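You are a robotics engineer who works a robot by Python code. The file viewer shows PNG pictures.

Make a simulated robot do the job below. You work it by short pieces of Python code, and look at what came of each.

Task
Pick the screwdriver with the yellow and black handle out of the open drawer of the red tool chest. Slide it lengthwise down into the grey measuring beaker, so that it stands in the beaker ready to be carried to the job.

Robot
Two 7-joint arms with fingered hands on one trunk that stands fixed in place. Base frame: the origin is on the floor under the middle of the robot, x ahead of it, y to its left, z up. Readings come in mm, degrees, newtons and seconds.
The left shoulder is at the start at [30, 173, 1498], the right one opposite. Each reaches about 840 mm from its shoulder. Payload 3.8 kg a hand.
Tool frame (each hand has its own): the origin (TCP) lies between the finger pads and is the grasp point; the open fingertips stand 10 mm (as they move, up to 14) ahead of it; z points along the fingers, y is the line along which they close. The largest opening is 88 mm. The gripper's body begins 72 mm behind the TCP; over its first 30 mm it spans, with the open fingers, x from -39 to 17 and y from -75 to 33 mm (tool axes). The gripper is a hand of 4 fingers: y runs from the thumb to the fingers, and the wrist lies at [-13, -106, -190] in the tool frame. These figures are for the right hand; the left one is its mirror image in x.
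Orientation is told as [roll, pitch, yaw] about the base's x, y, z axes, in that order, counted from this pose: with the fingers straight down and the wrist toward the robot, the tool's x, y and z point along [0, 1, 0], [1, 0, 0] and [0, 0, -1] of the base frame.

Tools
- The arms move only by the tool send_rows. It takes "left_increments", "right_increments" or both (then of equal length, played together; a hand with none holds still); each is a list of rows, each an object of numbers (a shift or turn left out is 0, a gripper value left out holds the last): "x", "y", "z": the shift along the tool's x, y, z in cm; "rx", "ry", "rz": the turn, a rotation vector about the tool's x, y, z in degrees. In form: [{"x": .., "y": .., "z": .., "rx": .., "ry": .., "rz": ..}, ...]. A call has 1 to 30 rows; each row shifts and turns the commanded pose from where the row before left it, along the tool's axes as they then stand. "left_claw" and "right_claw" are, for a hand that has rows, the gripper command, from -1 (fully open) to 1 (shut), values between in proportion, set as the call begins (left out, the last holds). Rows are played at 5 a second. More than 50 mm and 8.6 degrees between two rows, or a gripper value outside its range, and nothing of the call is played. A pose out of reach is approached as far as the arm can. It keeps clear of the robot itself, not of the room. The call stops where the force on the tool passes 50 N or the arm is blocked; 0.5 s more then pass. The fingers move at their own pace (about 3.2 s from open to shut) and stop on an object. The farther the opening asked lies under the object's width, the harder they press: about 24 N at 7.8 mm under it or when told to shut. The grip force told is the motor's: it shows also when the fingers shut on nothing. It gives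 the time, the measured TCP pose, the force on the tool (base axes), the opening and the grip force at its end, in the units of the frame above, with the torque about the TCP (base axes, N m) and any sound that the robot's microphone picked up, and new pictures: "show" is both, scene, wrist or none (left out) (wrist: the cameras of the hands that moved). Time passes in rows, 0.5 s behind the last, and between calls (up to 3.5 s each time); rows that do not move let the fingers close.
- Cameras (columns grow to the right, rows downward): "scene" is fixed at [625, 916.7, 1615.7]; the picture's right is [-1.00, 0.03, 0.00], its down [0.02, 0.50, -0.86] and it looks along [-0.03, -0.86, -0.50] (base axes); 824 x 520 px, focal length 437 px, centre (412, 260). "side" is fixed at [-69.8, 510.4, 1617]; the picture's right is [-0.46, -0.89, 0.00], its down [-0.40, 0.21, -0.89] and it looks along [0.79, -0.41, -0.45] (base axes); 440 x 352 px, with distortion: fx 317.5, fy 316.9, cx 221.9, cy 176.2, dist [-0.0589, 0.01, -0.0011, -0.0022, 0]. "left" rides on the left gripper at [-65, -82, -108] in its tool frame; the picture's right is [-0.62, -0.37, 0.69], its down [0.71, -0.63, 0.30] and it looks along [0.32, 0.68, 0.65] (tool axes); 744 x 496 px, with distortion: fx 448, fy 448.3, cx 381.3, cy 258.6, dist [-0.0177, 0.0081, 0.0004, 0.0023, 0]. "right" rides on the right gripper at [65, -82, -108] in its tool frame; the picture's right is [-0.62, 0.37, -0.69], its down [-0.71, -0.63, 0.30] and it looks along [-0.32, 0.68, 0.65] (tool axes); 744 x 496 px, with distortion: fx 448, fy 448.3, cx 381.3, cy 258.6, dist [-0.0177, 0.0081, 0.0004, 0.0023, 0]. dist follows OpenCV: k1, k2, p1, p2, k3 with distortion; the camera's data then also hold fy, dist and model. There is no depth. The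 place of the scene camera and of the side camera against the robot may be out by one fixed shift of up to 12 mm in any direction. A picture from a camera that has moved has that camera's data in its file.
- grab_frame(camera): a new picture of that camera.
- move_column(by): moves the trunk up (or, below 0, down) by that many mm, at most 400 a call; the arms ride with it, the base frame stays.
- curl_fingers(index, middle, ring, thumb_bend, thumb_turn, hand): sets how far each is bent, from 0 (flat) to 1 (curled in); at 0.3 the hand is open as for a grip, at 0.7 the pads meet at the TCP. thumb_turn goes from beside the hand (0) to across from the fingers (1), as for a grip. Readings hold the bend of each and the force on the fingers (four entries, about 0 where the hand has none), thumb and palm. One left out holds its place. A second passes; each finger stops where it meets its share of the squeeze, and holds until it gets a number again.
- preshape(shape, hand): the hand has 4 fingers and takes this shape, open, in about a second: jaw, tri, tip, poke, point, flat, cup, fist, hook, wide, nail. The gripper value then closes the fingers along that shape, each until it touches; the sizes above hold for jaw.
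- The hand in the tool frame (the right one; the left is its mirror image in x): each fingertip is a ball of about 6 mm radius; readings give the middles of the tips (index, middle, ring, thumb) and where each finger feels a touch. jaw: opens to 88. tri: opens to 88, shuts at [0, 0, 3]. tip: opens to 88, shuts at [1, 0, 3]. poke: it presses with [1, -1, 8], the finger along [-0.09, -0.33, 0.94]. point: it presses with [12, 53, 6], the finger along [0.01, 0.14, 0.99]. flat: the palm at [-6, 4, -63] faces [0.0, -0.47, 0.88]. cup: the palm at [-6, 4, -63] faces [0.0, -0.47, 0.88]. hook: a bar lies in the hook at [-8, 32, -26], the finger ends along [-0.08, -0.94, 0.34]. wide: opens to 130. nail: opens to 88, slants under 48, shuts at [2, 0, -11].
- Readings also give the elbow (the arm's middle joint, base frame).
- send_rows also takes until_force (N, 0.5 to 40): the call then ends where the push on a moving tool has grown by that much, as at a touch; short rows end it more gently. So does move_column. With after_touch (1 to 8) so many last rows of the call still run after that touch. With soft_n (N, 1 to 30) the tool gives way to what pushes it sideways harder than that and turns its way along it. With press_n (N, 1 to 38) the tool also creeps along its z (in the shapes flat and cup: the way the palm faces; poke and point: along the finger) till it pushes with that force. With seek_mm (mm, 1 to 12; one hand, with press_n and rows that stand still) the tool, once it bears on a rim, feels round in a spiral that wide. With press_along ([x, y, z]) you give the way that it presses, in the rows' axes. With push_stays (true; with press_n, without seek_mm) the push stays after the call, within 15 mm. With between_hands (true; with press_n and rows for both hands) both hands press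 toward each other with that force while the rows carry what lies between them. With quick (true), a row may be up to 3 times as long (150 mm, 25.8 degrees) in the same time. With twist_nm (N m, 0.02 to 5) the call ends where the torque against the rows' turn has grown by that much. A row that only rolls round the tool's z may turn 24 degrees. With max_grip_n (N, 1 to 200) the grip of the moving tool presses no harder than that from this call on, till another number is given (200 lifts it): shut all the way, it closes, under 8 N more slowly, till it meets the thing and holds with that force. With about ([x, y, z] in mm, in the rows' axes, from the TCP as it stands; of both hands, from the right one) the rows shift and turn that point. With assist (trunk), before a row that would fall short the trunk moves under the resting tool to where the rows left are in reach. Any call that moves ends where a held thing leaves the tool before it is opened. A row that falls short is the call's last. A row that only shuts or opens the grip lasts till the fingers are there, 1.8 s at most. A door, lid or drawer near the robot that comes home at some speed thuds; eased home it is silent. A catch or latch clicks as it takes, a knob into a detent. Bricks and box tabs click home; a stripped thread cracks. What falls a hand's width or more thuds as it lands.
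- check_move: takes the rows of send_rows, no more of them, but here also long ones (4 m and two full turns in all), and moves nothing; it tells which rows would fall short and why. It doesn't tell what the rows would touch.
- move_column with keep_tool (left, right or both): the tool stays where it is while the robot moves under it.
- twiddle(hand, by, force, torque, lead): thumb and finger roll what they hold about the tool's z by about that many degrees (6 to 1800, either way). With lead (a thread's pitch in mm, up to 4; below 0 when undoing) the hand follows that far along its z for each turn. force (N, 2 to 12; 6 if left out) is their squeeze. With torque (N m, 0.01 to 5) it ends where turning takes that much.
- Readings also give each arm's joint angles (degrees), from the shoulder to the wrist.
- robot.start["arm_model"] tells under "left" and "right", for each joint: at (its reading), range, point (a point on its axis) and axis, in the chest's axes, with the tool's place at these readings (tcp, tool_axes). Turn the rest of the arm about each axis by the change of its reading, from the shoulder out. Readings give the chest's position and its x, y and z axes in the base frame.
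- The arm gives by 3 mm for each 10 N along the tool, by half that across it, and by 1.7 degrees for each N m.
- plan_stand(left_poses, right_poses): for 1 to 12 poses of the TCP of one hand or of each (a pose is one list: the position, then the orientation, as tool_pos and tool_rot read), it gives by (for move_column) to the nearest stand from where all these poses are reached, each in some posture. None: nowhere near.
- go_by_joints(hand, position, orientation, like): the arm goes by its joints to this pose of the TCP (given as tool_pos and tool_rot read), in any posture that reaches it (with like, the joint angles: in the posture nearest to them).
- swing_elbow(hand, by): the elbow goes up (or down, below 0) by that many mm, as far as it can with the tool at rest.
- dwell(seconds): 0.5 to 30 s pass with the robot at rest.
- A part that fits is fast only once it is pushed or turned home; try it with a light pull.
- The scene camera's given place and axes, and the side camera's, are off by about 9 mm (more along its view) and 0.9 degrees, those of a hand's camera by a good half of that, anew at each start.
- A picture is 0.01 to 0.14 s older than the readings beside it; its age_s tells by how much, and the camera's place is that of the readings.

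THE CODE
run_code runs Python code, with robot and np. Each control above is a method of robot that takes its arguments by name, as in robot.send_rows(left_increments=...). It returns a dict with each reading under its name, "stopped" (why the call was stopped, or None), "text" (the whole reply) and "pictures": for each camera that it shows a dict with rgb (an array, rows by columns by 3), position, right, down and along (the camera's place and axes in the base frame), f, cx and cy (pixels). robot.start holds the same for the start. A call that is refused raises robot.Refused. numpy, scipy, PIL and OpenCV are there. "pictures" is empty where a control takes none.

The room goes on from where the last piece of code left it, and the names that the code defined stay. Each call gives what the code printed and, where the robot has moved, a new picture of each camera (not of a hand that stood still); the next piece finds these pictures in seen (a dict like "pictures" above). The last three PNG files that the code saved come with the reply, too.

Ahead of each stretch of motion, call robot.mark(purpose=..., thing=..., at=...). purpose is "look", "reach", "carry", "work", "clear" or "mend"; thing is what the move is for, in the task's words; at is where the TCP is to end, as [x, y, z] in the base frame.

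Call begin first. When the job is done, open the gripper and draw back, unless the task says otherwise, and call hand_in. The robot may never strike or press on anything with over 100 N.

Request:
begin()

```text
The code runs in /workdir/runs/start0.
time: 0.0
left_tool_pos: [463.0, 372.9, 1449.8]
left_tool_rot: [0.0, -0.1, -0.1]
left_force: [-0.4, 0.0, -0.3]
left_ft_torque: [0.0, 0.01, -0.02]
left_grip_width: 87.5
left_gripper_force: 0.0
left_shape: jaw
left_bend: [0.3, 0.3, 0.3, 0.3, 0.97]
left_finger forces: [0.1, 0.0, 0.0, 0.0, 0.0, 0.0]
left_fingertips: [[-5.2, 49.2, 1.8], [9.4, 49.4, 3.0], [23.3, 50.2, 0.3], [0.1, -49.9, 1.4]]
left_joint angles: [22.9, 8.1, -2.1, 110.1, 1.6, 20.4, -33.0]
left_elbow: [103.6, 314.7, 1781.7]
right_tool_pos: [518.9, -42.1, 1446.4]
right_tool_rot: [0.0, 0.0, 0.0]
right_force: [0.1, -0.3, 0.2]
right_ft_torque: [0.0, -0.03, -0.01]
right_grip_width: 87.5
right_gripper_force: 0.1
right_shape: jaw
right_bend: [0.3, 0.3, 0.3, 0.3, 0.97]
right_finger forces: [0.1, 0.0, 0.0, 0.0, 0.1, 0.0]
right_fingertips: [[5.3, 48.7, 2.1], [-9.0, 50.1, 2.6], [-23.2, 49.8, 0.4], [0.3, -49.8, 0.5]]
right_joint angles: [-31.6, 27.0, -11.4, 107.8, -59.1, 28.2, 65.2]
right_elbow: [181.9, -184.1, 1784.4]
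trunk travel left (down, up): [-505.0, 85.0]
chest position: [-0.4, 0.2, 1497.8]
chest axes: [[1.0, 0.0004, -0.0002], [-0.0004, 1.0, -0.0001], [0.0002, 0.0001, 1.0]]
at 0 s; pictures: scene, right, left, side
```

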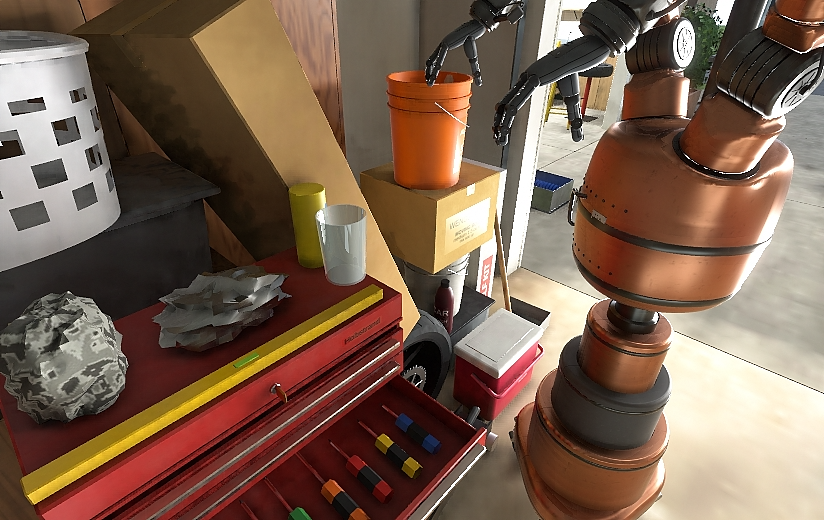

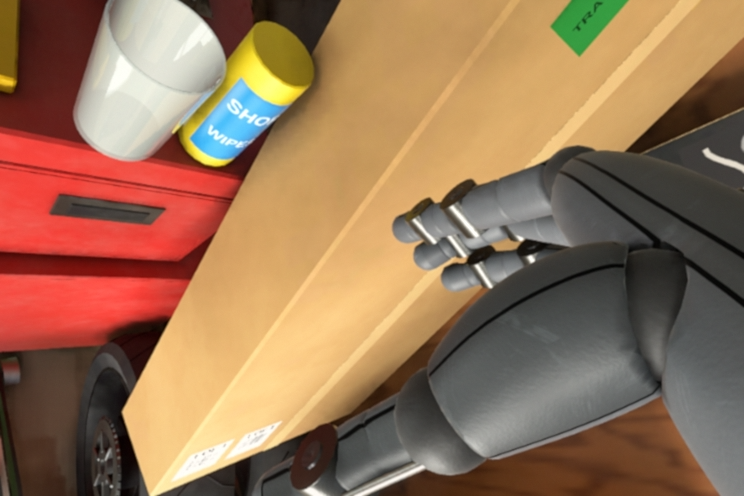

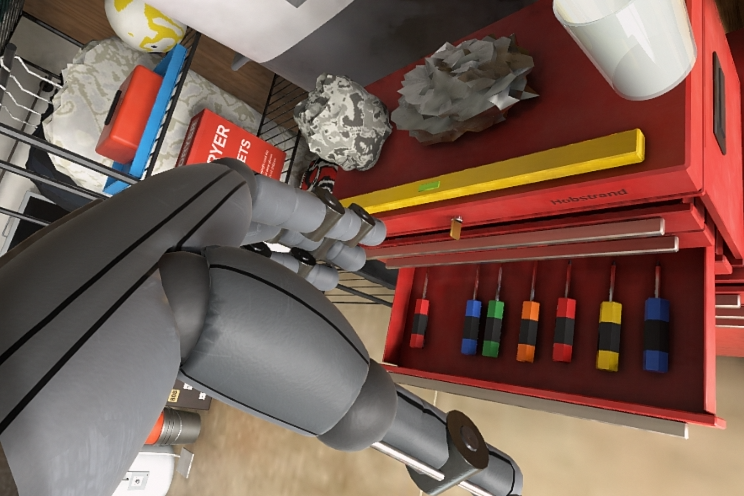

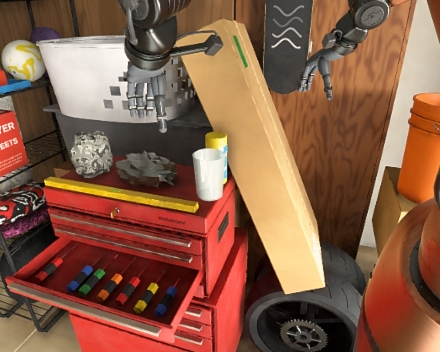

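```python
from PIL import Image
import json, cv2
S=robot.start
print(S.keys())
for k,p in S['pictures'].items():
    print(k,{a:(b if a!='rgb' else b.shape) for a,b in p.items()})
print(json.dumps(S['arm_model']))
def crop(p,box,sc,name):
    im=Image.fromarray(p['rgb'] if isinstance(p,dict) else p).crop(box)
    im=im.resize((int(im.width*sc),int(im.height*sc)),Image.LANCZOS); im.save(name)
P0=S['pictures']
crop(P0['scene'],(240,360,500,520),5,'a.png')
crop(P0['left'],(500,220,744,440),5,'b.png')
crop(P0['side'],(0,120,260,352),5,'c.png')
```

```text
dict_keys(['stopped', 'text', 'time', 'left_tool_pos', 'left_tool_rot', 'left_force', 'left_ft_torque', 'left_grip_width', 'left_gripper_force', 'left_shape', 'left_bend', 'left_finger forces', 'left_fingertips', 'left_joint angles', 'left_elbow', 'right_tool_pos', 'right_tool_rot', 'right_force', 'right_ft_torque', 'right_grip_width', 'right_gripper_force', 'right_shape', 'right_bend', 'right_finger forces', 'right_fingertips', 'right_joint angles', 'right_elbow', 'trunk travel left (down, up)', 'chest position', 'chest axes', 'pictures', 'arm_model'])
scene {'position': array([ 625. ,  916.7, 1615.7]), 'right': array([-0.9994,  0.034 ,  0.    ]), 'down': array([ 0.0171,  0.5036, -0.8638]), 'along': array([-0.0294, -0.8633, -0.5039]), 'f': 436.9, 'cx': 412.0, 'cy': 260.0, 'age_s': 0.021, 'rgb': (520, 824, 3)}
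right {'position': array([ 436.7,   22.6, 1555.6]), 'right': array([ 0.3678, -0.6204,  0.6926]), 'down': array([-0.6306, -0.7138, -0.3046]), 'along': array([ 0.6834, -0.3247, -0.6538]), 'f': 448.0, 'cx': 381.3, 'cy': 258.6, 'fy': 448.3, 'dist': array([-0.0177,  0.0081,  0.0004,  0.0023,  0.    ]), 'model': 'radial', 'age_s': 0.029, 'rgb': (496, 744, 3)}
left {'position': array([ 380. ,  307.4, 1554.9]), 'right': array([-0.3675, -0.6204, -0.6929]), 'down': array([-0.6313,  0.7135, -0.304 ]), 'along': array([ 0.683 ,  0.3257, -0.6538]), 'f': 448.0, 'cx': 381.3, 'cy': 258.6, 'fy': 448.3, 'dist': array([-0.0177,  0.0081,  0.0004,  0.0023,  0.    ]), 'model': 'radial', 'age_s': 0.019, 'rgb': (496, 744, 3)}
side {'position': array([ -69.8,  510.4, 1617. ]), 'right': array([-0.4615, -0.8871,  0.    ]), 'down': array([-0.3981,  0.2071, -0.8937]), 'along': array([ 0.7928, -0.4124, -0.4487]), 'f': 317.5, 'cx': 221.9, 'cy': 176.2, 'fy': 316.9, 'dist': array([-0.0589,  0.01  , -0.0011, -0.0022,  0.    ]), 'model': 'radial', 'age_s': 0.033, 'rgb': (352, 440, 3)}
{"left": {"at": [22.92, 8.07, -2.12, 110.09, 1.64, 20.45, -32.98], "range": [[-129.0, 129.0], [-84.0, 118.0], [-147.0, 147.0], [2.0, 147.0], [-164.0, 164.0], [-115.0, 115.0], [-172.0, 172.0]], "point": [[29.7, 119.1, -148.3], [29.6, 173.3, 0.3], [42.1, 211.1, 88.4], [103.1, 311.6, 284.3], [194.3, 347.0, 256.9], [355.8, 385.5, 141.2], [398.0, 385.6, 85.3]], "axis": [[-0.0002, 0.3428, 0.9394], [-0.3894, 0.8652, -0.3158], [-0.1291, -0.3908, -0.9114], [-0.4228, 0.853, -0.3059], [-0.798, -0.1906, 0.5717], [-0.435, 0.8388, -0.3276], [-0.602, -0.0004, 0.7985]], "slides": [false, false, false, false, false, false, false], "tcp": [461.8, 373.0, -48.6], "tool_axes": [[-0.0004, 1.0, 0.0002], [1.0, 0.0004, 0.0003], [0.0003, 0.0002, -1.0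]]}, "right": {"at": [-31.61, 27.04, -11.42, 107.8, -59.07, 28.17, 65.21], "range": [[-129.0, 129.0], [-84.0, 118.0], [-147.0, 147.0], [2.0, 147.0], [-164.0, 164.0], [-115.0, 115.0], [-172.0, 172.0]], "point": [[29.7, -119.3, -148.3], [29.6, -173.6, 0.3], [67.0, -181.5, 89.1], [184.4, -184.9, 285.0], [272.3, -142.2, 256.9], [411.6, -55.4, 138.6], [453.8, -55.4, 82.7]], "axis": [[0.0002, 0.343, -0.9394], [-0.5242, 0.8, 0.292], [0.3869, -0.0817, 0.9185], [-0.3636, 0.9018, 0.2334], [0.6886, 0.4289, -0.5847], [-0.7251, 0.419, -0.5465], [0.602, 0.0003, -0.7985]], "slides": [false, false, false, false, false, false, false], "tcp": [517.6, -42.7, -51.2], "tool_axes": [[-0.0004, 1.0, 0.0001], [1.0, 0.0004, 0.0003], [0.0003, 0.0001, -1.0]]}}
at 0 s; pictures: a.png, b.png, c.png
```

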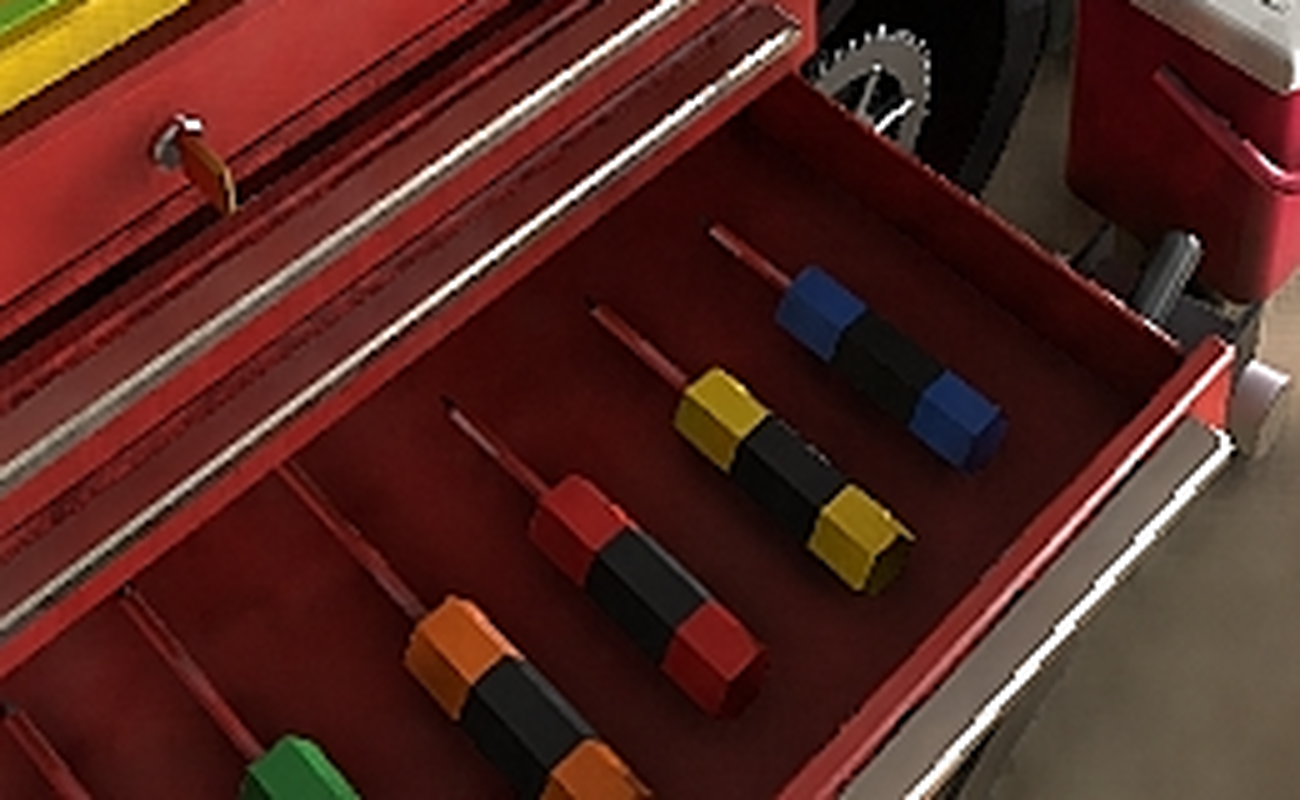

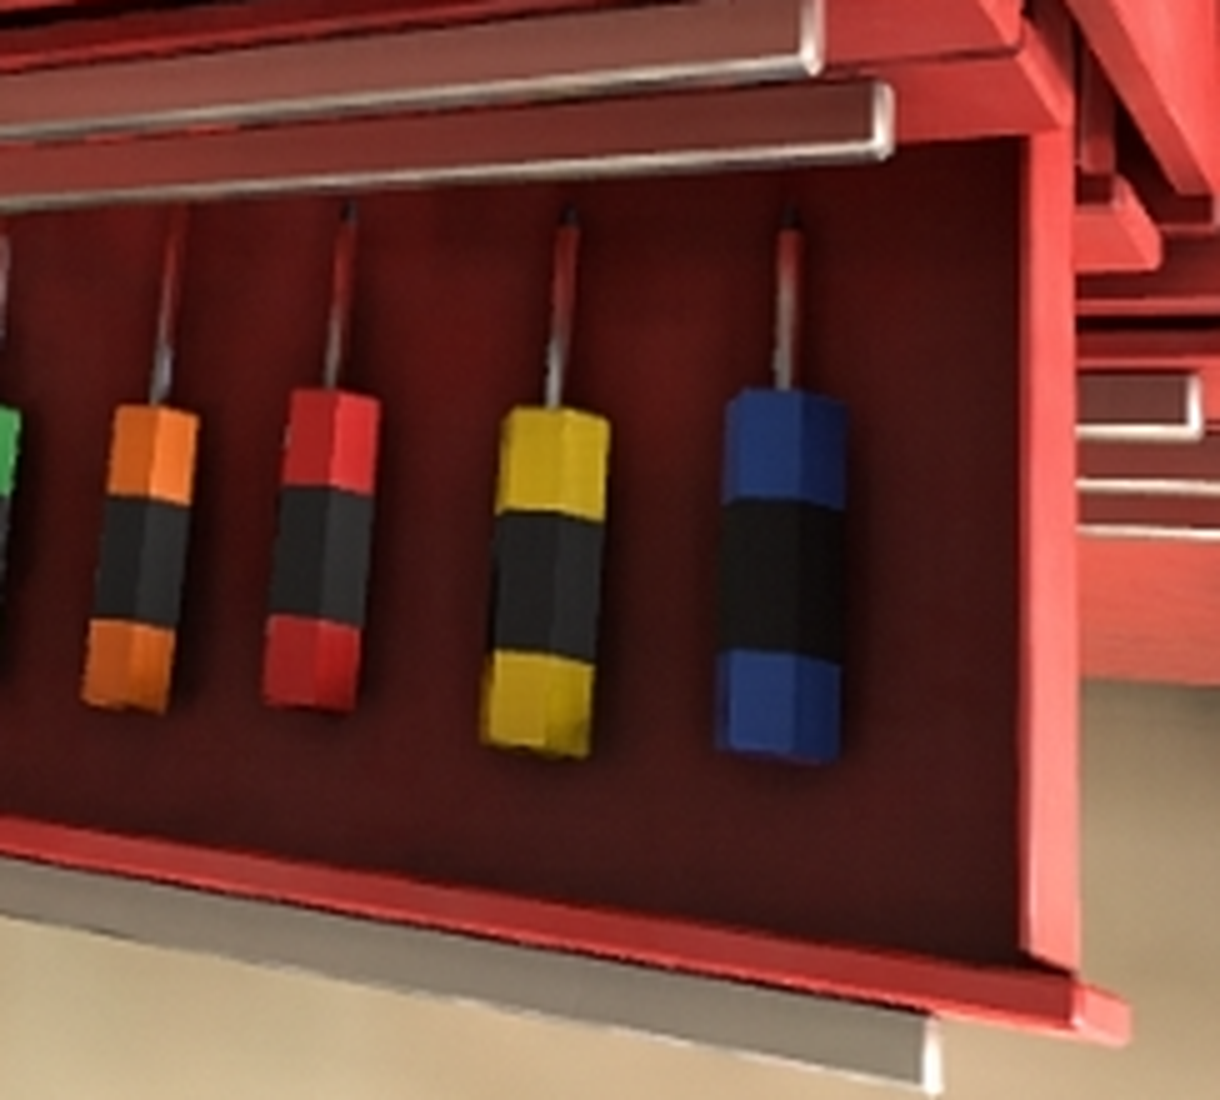

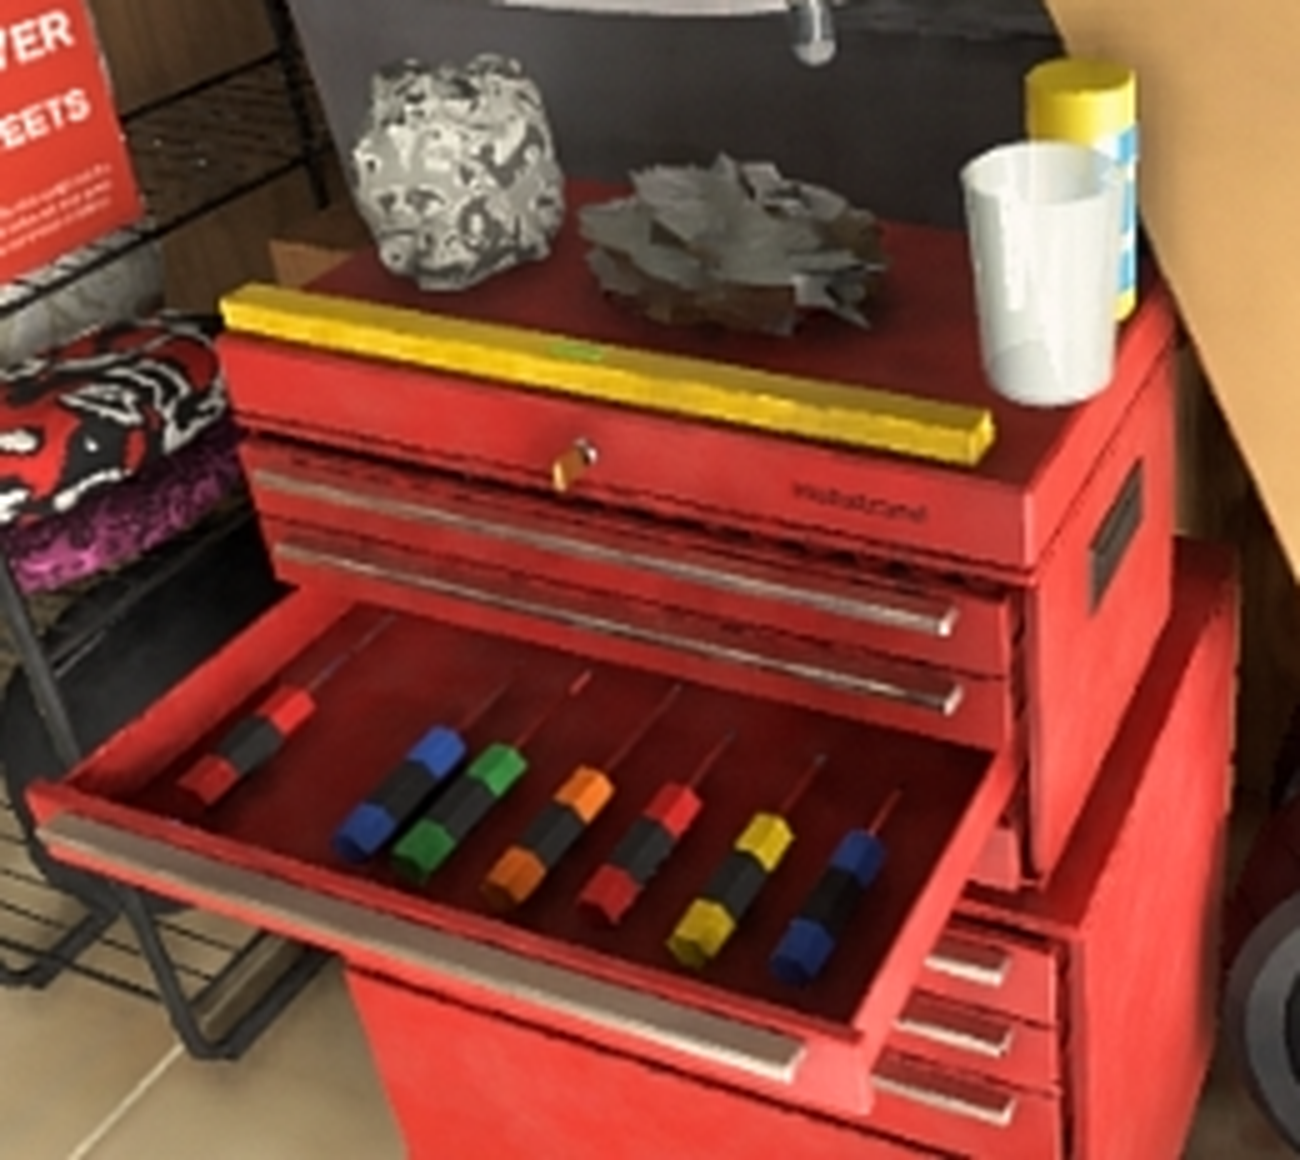

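```python
def ray(p,u,v):
    K=np.array([[p['f'],0,p['cx']],[0,p.get('fy',p['f']),p['cy']],[0,0,1.]])
    d=np.array(p.get('dist',np.zeros(5)),float)
    x,y=cv2.undistortPoints(np.array([[[u,v]]],float),K,d)[0,0]
    r=x*np.array(p['right'])+y*np.array(p['down'])+np.array(p['along'])
    return np.array(p['position'],float),r/np.linalg.norm(r)
def proj(p,X):
    X=np.atleast_2d(np.array(X,float))-p['position']
    c=np.stack([X@p['right'],X@p['down'],X@p['along']],1)
    K=np.array([[p['f'],0,p['cx']],[0,p.get('fy',p['f']),p['cy']],[0,0,1.]])
    d=np.array(p.get('dist',np.zeros(5)),float)
    return cv2.projectPoints(c,np.zeros(3),np.zeros(3),K,d)[0][:,0]
def tri(obs):
    A=np.zeros((3,3));b=np.zeros(3);R=[]
    for p,u,v in obs:
        o,r=ray(p,u,v);M=np.eye(3)-np.outer(r,r);A+=M;b+=M@o;R.append((o,M))
    X=np.linalg.solve(A,b)
    return X.round(1),[round(float(np.linalg.norm(M@(X-o))),1) for o,M in R]
def onz(p,u,v,z):
    o,r=ray(p,u,v);return (o+r*(z-o[2])/r[2]).round(1)
sc,L,Rr,sd=P0['scene'],P0['left'],P0['right'],P0['side']
fa=lambda x,y:(sc,240+x/5-.5,360+y/5-.5)
fb=lambda x,y:(L,500+x/5-.5,220+y/5-.5)
fc=lambda x,y:(sd,x/5-.5,120+y/5-.5)
pts={'ytip':[fa(588,300),fb(571,205),fc(822,755)],
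'yfront':[fa(700,395),fb(555,425),fc(775,828)],
'yend':[fa(886,563),fb(536,738),fc(692,948)],
'btip':[fa(703,222),fb(791,203),fc(900,785)],
'bend':[fa(985,440),fb(778,742),fc(795,965)],
'rtip':[fa(445,398),fb(350,203),fc(733,730)],
'rend':[fa(742,685),fb(310,695),fc(602,908)],
'drawer front right top':[fa(1228,342),fb(1078,1025),fc(868,1070)],
'handle end':[fa(1228,440),fb(935,1090),fc(793,1075)],
'handle2 end':[fa(797,35),fb(885,153),fc(950,708)],
'top corner':[(sc,401,293),(L,703,190),fc(1028,492)],
}
for k,o in pts.items():
    print(k,tri(o),tri(o[:2]),tri(o[1:]))
crop(sc,(270,165,420,315),7,'a.png')
crop(Rr,(50,0,330,200),4,'b.png')
crop(L,(520,0,744,200),5,'c.png')
```

```text
ytip (array([710.7, 312.5, 882. ]), [8.3, 5.4, 5.6]) (array([710.9, 309.5, 882.8]), [6.4, 6.4]) (array([707.2, 314.9, 880.5]), [3.5, 3.5])
yfront (array([663.4, 359.6, 882.2]), [8.6, 4.7, 5.1]) (array([663.6, 357.6, 884.9]), [6.3, 6.3]) (array([660.5, 362.1, 879.9]), [2.2, 2.2])
yend (array([597.9, 427.2, 878.1]), [4.2, 2.8, 6.0]) (array([598.2, 423.9, 878.8]), [1.6, 1.6]) (array([601.4, 429.3, 869.3]), [3.5, 3.5])
btip (array([665.8, 274.4, 881.1]), [8.7, 3.4, 8.1]) (array([666.2, 271.2, 884.6]), [5.1, 5.1]) (array([668.6, 275.9, 870.6]), [3.8, 3.8])
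bend (array([558. , 379.6, 881.3]), [4.1, 1.9, 5.4]) (array([558.4, 377.1, 883.3]), [1.4, 1.4]) (array([561.2, 381.1, 872.5]), [2.7, 2.7])
rtip (array([762.6, 356.7, 879.9]), [9.3, 6.1, 6.3]) (array([763. , 353.2, 880.5]), [7.1, 7.1]) (array([759.5, 359.3, 877.3]), [4.0, 4.0])
rend (array([649.7, 469. , 876.8]), [3.1, 2.9, 3.9]) (array([649.8, 466.5, 875.8]), [2.1, 2.1]) (array([650.1, 470.3, 873.9]), [3.0, 3.0])
drawer front right top (array([463. , 369.5, 910.9]), [10.5, 4.5, 11.6]) (array([466.7, 369.2, 925.7]), [1.6, 1.6]) (array([470.3, 373. , 885.3]), [0.9, 0.9])
handle end (array([471.3, 405.5, 909.7]), [5.6, 1.7, 6.9]) (array([472.6, 403.3, 915.2]), [0.9, 0.9]) (array([475.3, 408.1, 896.4]), [1.8, 1.8])
handle2 end (array([624.1, 255.2, 969.1]), [8.4, 3.9, 5.6]) (array([624.3, 253.8, 972.7]), [5.8, 5.8]) (array([622.6, 257.2, 964.7]), [2.0, 2.0])
top corner (array([ 606.2,  209.5, 1115.5]), [19.5, 19.8, 1.9]) (array([ 606.1,  207.4, 1113.9]), [19.6, 19.6]) (array([ 575. ,  222.7, 1138.7]), [2.3, 2.3])
at 0 s; pictures: a.png, b.png, c.png
```

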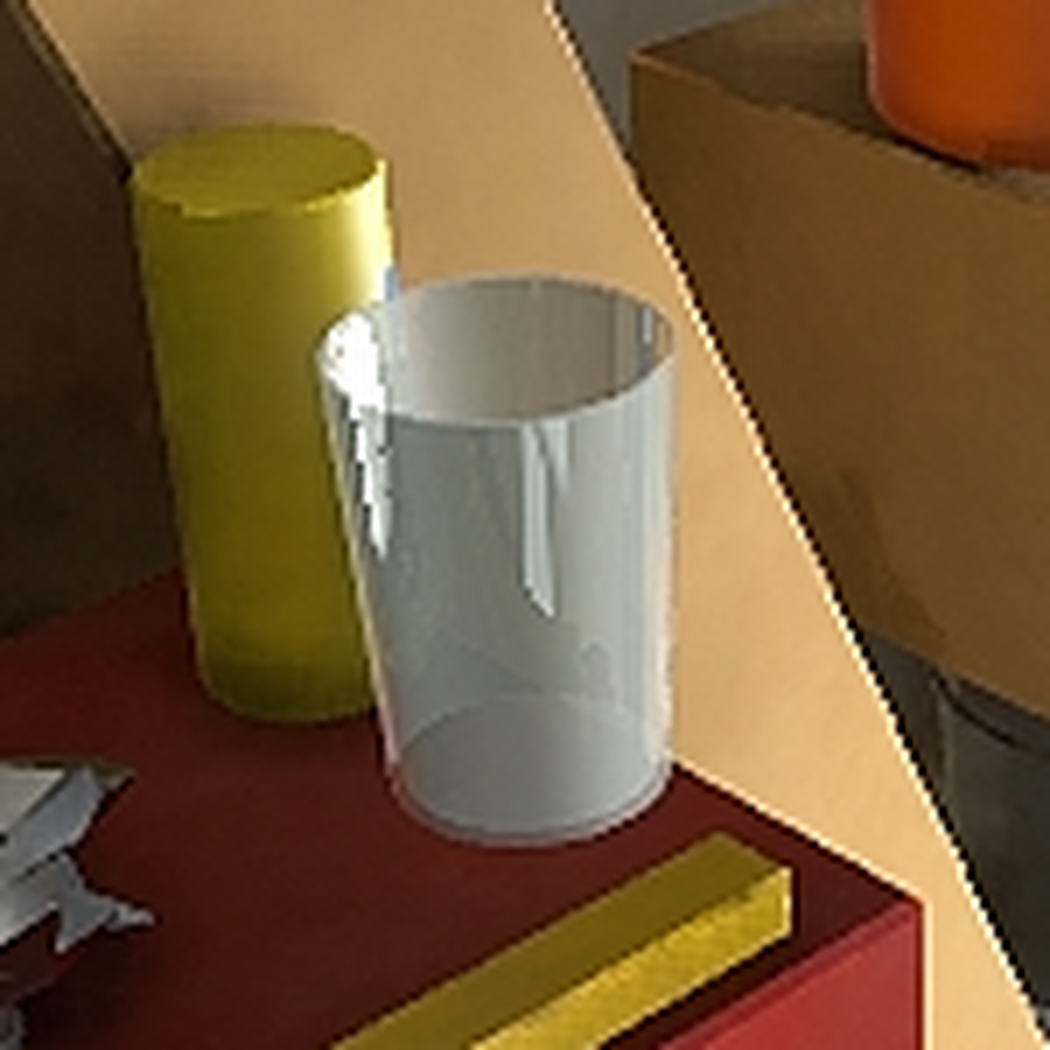

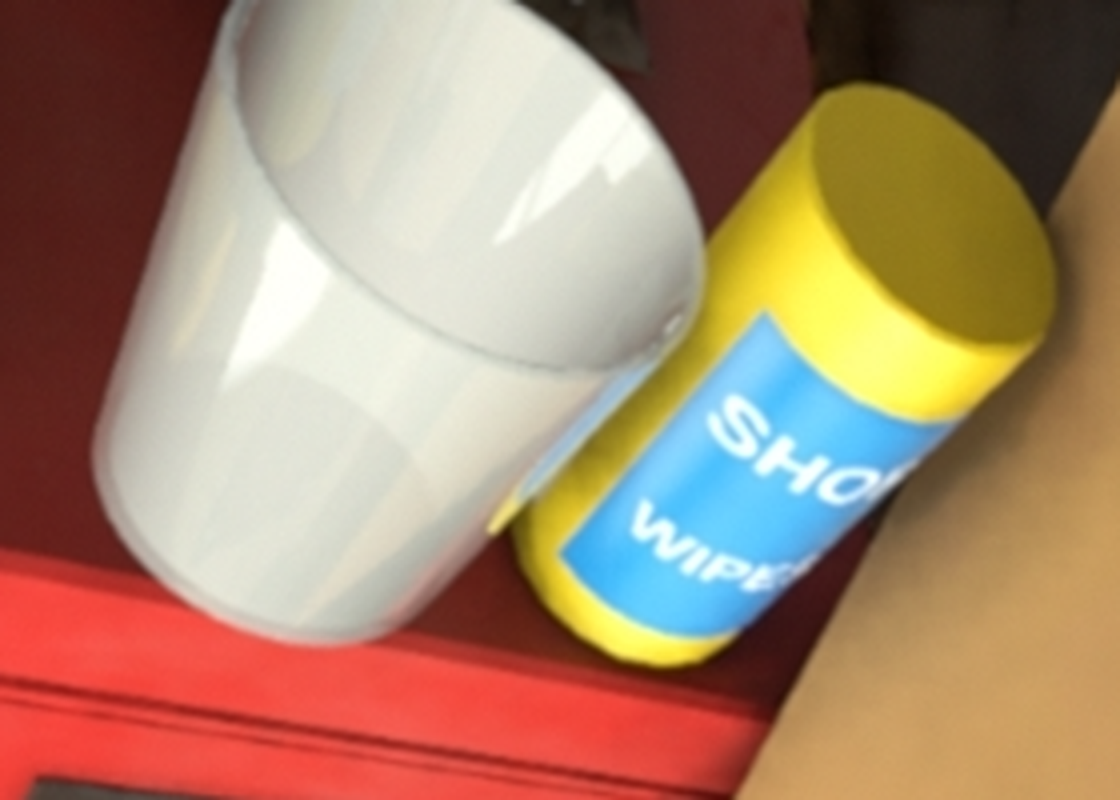

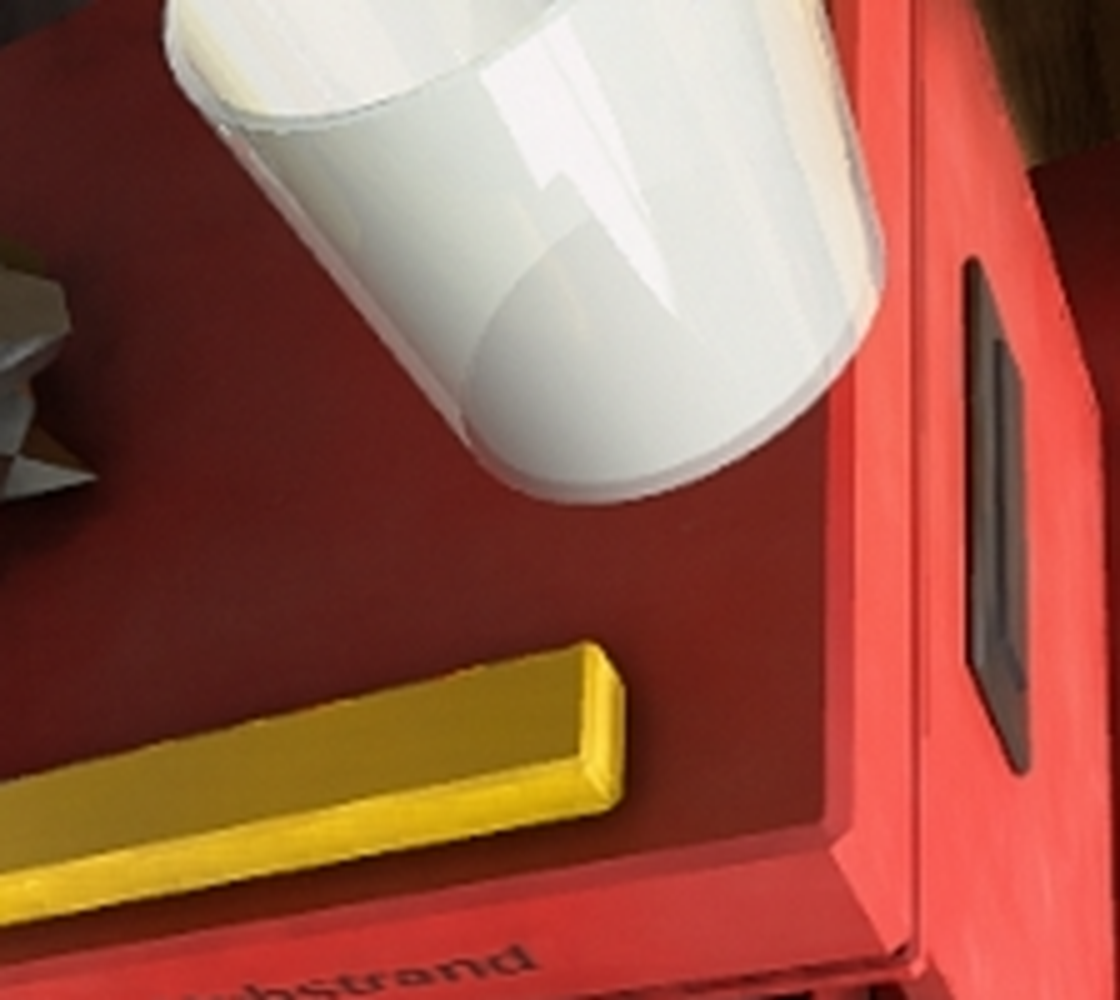

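```python
from scipy.spatial.transform import Rotation as Rot
from PIL import ImageDraw
R0=np.array([[0,1,0],[1,0,0],[0,0,-1.]]).T
def Rof(rpy): return Rot.from_euler('xyz',rpy,degrees=True).as_matrix()@R0
def rpyof(R): return Rot.from_matrix(R@R0.T).as_euler('xyz',degrees=True)
def tipsW(r,h): return np.array(r[h+'_tool_pos'])+np.array(r[h+'_fingertips'])@Rof(r[h+'_tool_rot']).T
def cropm(p,box,s,name,X=None,col=(0,255,0),rad=3):
    im=Image.fromarray(p['rgb']).crop(box); im=im.resize((int(im.width*s),int(im.height*s)),Image.LANCZOS)
    if X is not None:
        d=ImageDraw.Draw(im)
        for u,v in proj(p,X):
            x=(u+.5-box[0])*s;y=(v+.5-box[1])*s
            d.ellipse([x-rad,y-rad,x+rad,y+rad],outline=col)
    im.save(name)
T=np.vstack([tipsW(S,'left'),tipsW(S,'right')])
print(T)
cropm(sc,(405,40,605,160),7,'a.png',T)
cropm(sd,(110,50,350,150),6,'b.png',T)
cropm(L,(280,180,560,496),3.5,'c.png',T[:4])
```

```text
[[ 512.19391601  367.61413241 1448.0858729 ]
 [ 512.42149158  382.21375745 1446.88622379]
 [ 513.24103683  396.11234825 1449.58761594]
 [ 413.10276999  373.08708734 1448.31291025]
 [ 567.6         -36.8        1444.3       ]
 [ 569.          -51.1        1443.8       ]
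 [ 568.7         -65.3        1446.        ]
 [ 469.1         -41.8        1445.9       ]]
at 0 s; pictures: a.png, b.png, c.png
```

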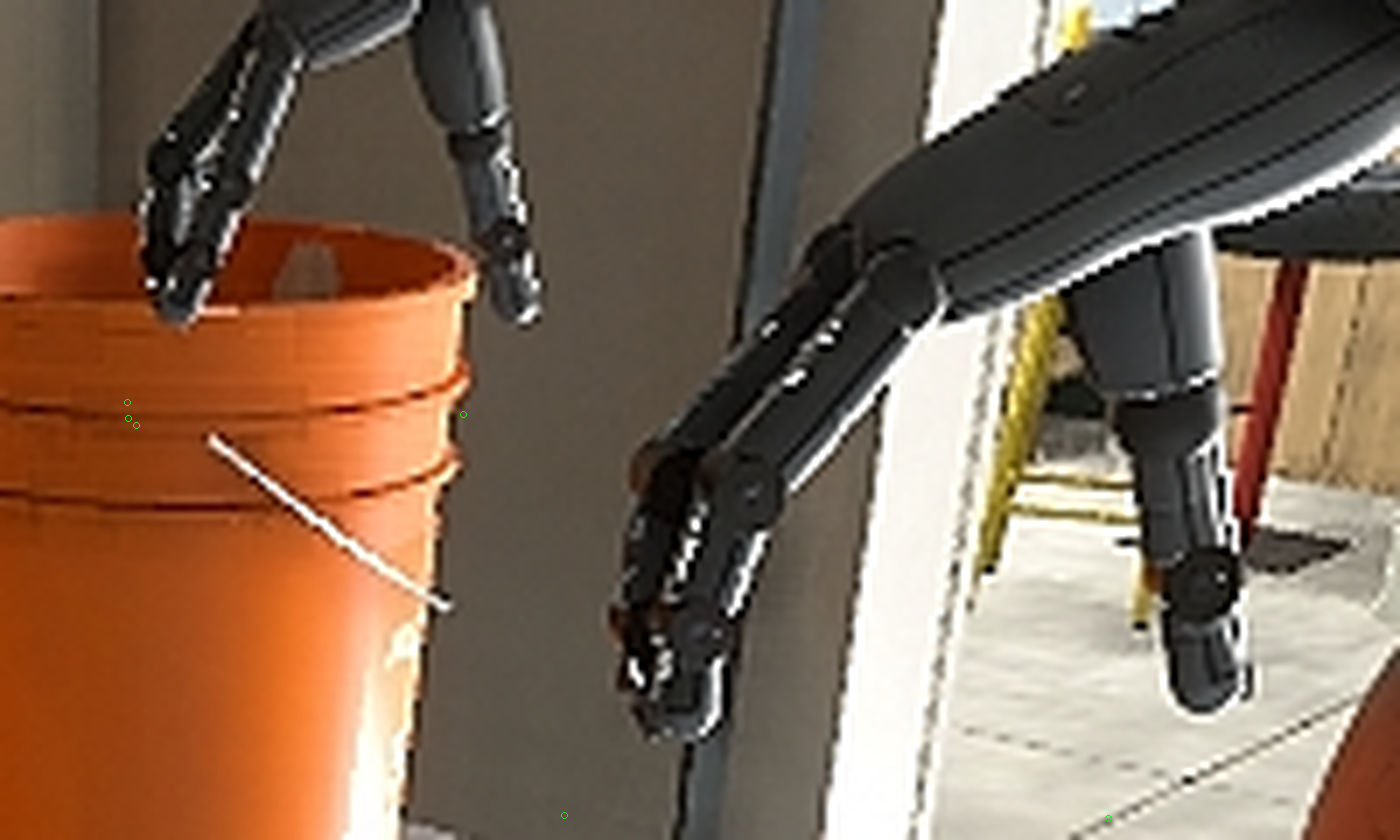

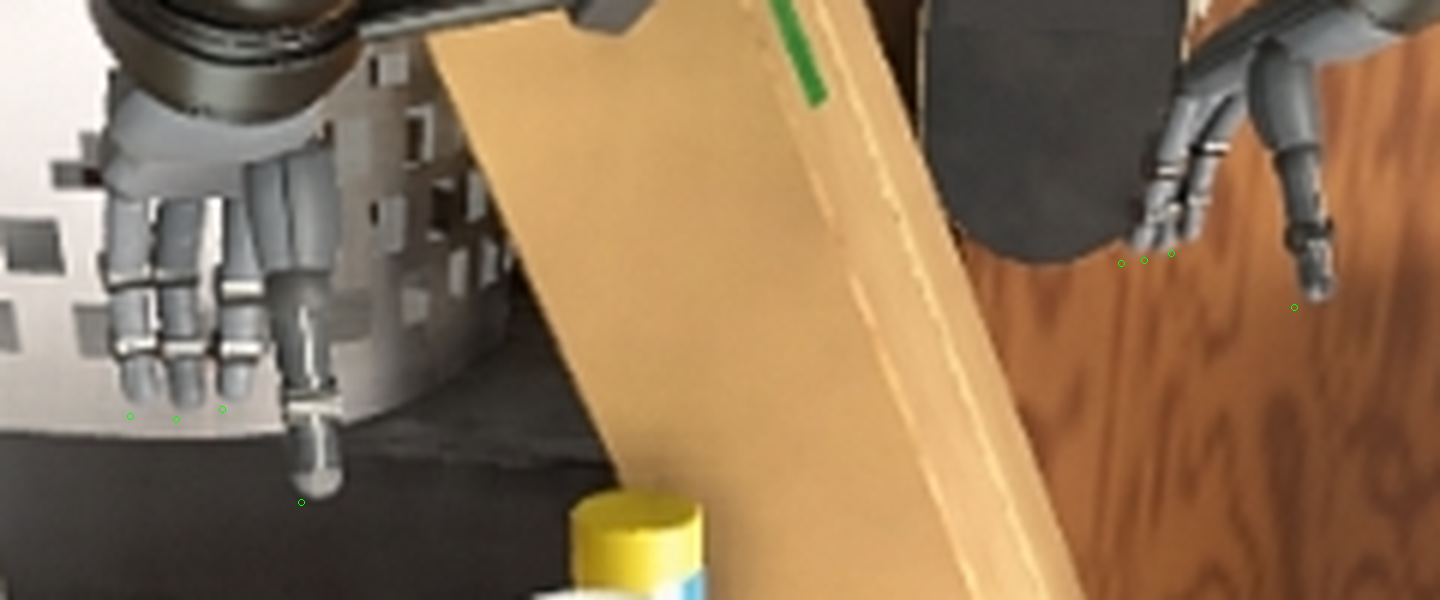

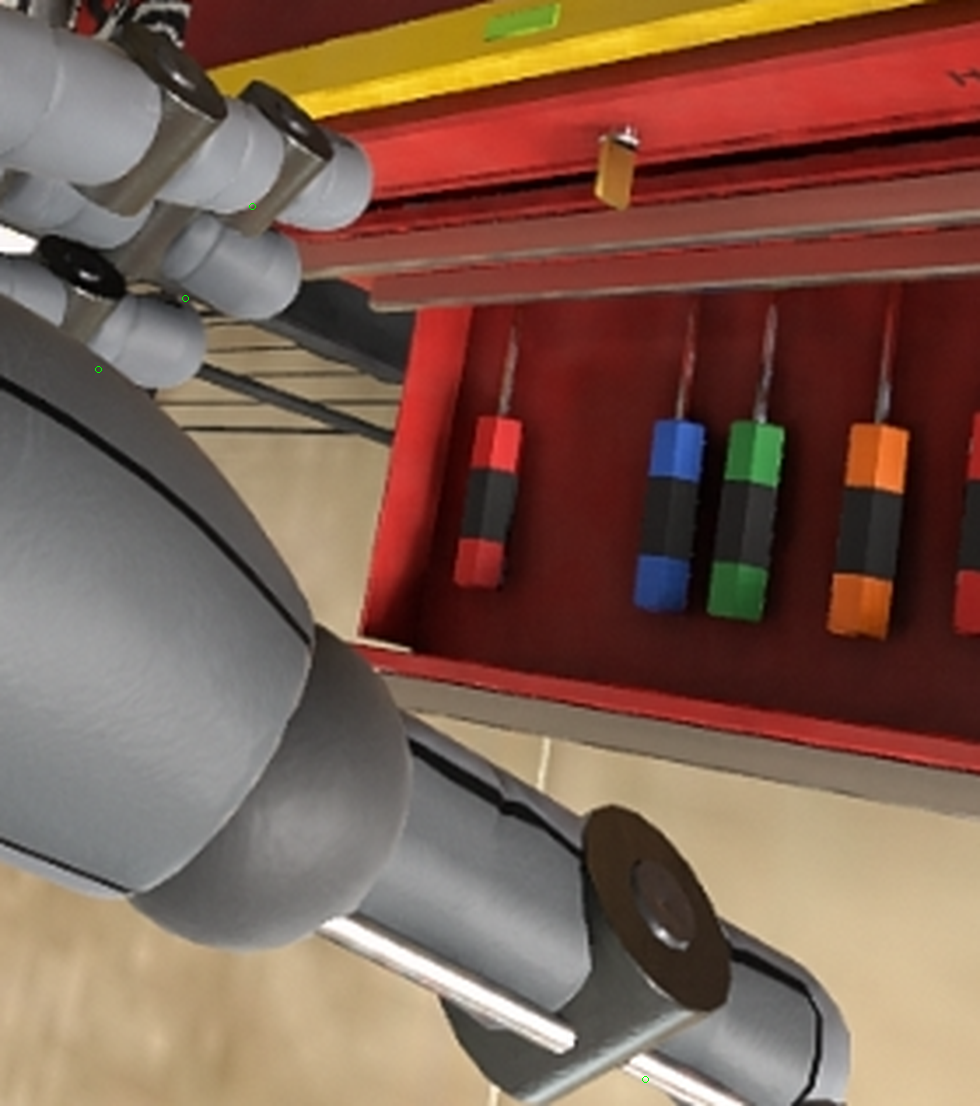

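```python
def cropg(p,box,s,name,X=None,step=10):
    im=Image.fromarray(p['rgb']).crop(box); im=im.resize((int(im.width*s),int(im.height*s)),Image.BICUBIC)
    d=ImageDraw.Draw(im)
    for u in range((box[0]//step+1)*step,box[2],step):
        x=(u+.5-box[0])*s; d.text((x-8,0),str(u),fill=(0,255,255))
        for v in range((box[1]//step+1)*step,box[3],step):
            y=(v+.5-box[1])*s; d.line([x-2,y,x+2,y],fill=(0,255,255)); d.line([x,y-2,x,y+2],fill=(0,255,255))
    for v in range((box[1]//step+1)*step,box[3],step):
        y=(v+.5-box[1])*s; d.text((0,y-5),str(v),fill=(0,255,255))
    if X is not None:
        for u,v in proj(p,X):
            x=(u+.5-box[0])*s;y=(v+.5-box[1])*s
            d.ellipse([x-2,y-2,x+2,y+2],outline=(0,255,0))
    im.save(name)
cropg(L,(420,390,560,496),7,'a.png',T[:4])
cropg(Rr,(220,170,520,496),3.5,'b.png',T[4:],20)
cropg(Rr,(0,0,260,400),3,'c.png',None,20)
```

```text
at 0 s; pictures: a.png, b.png, c.png
```

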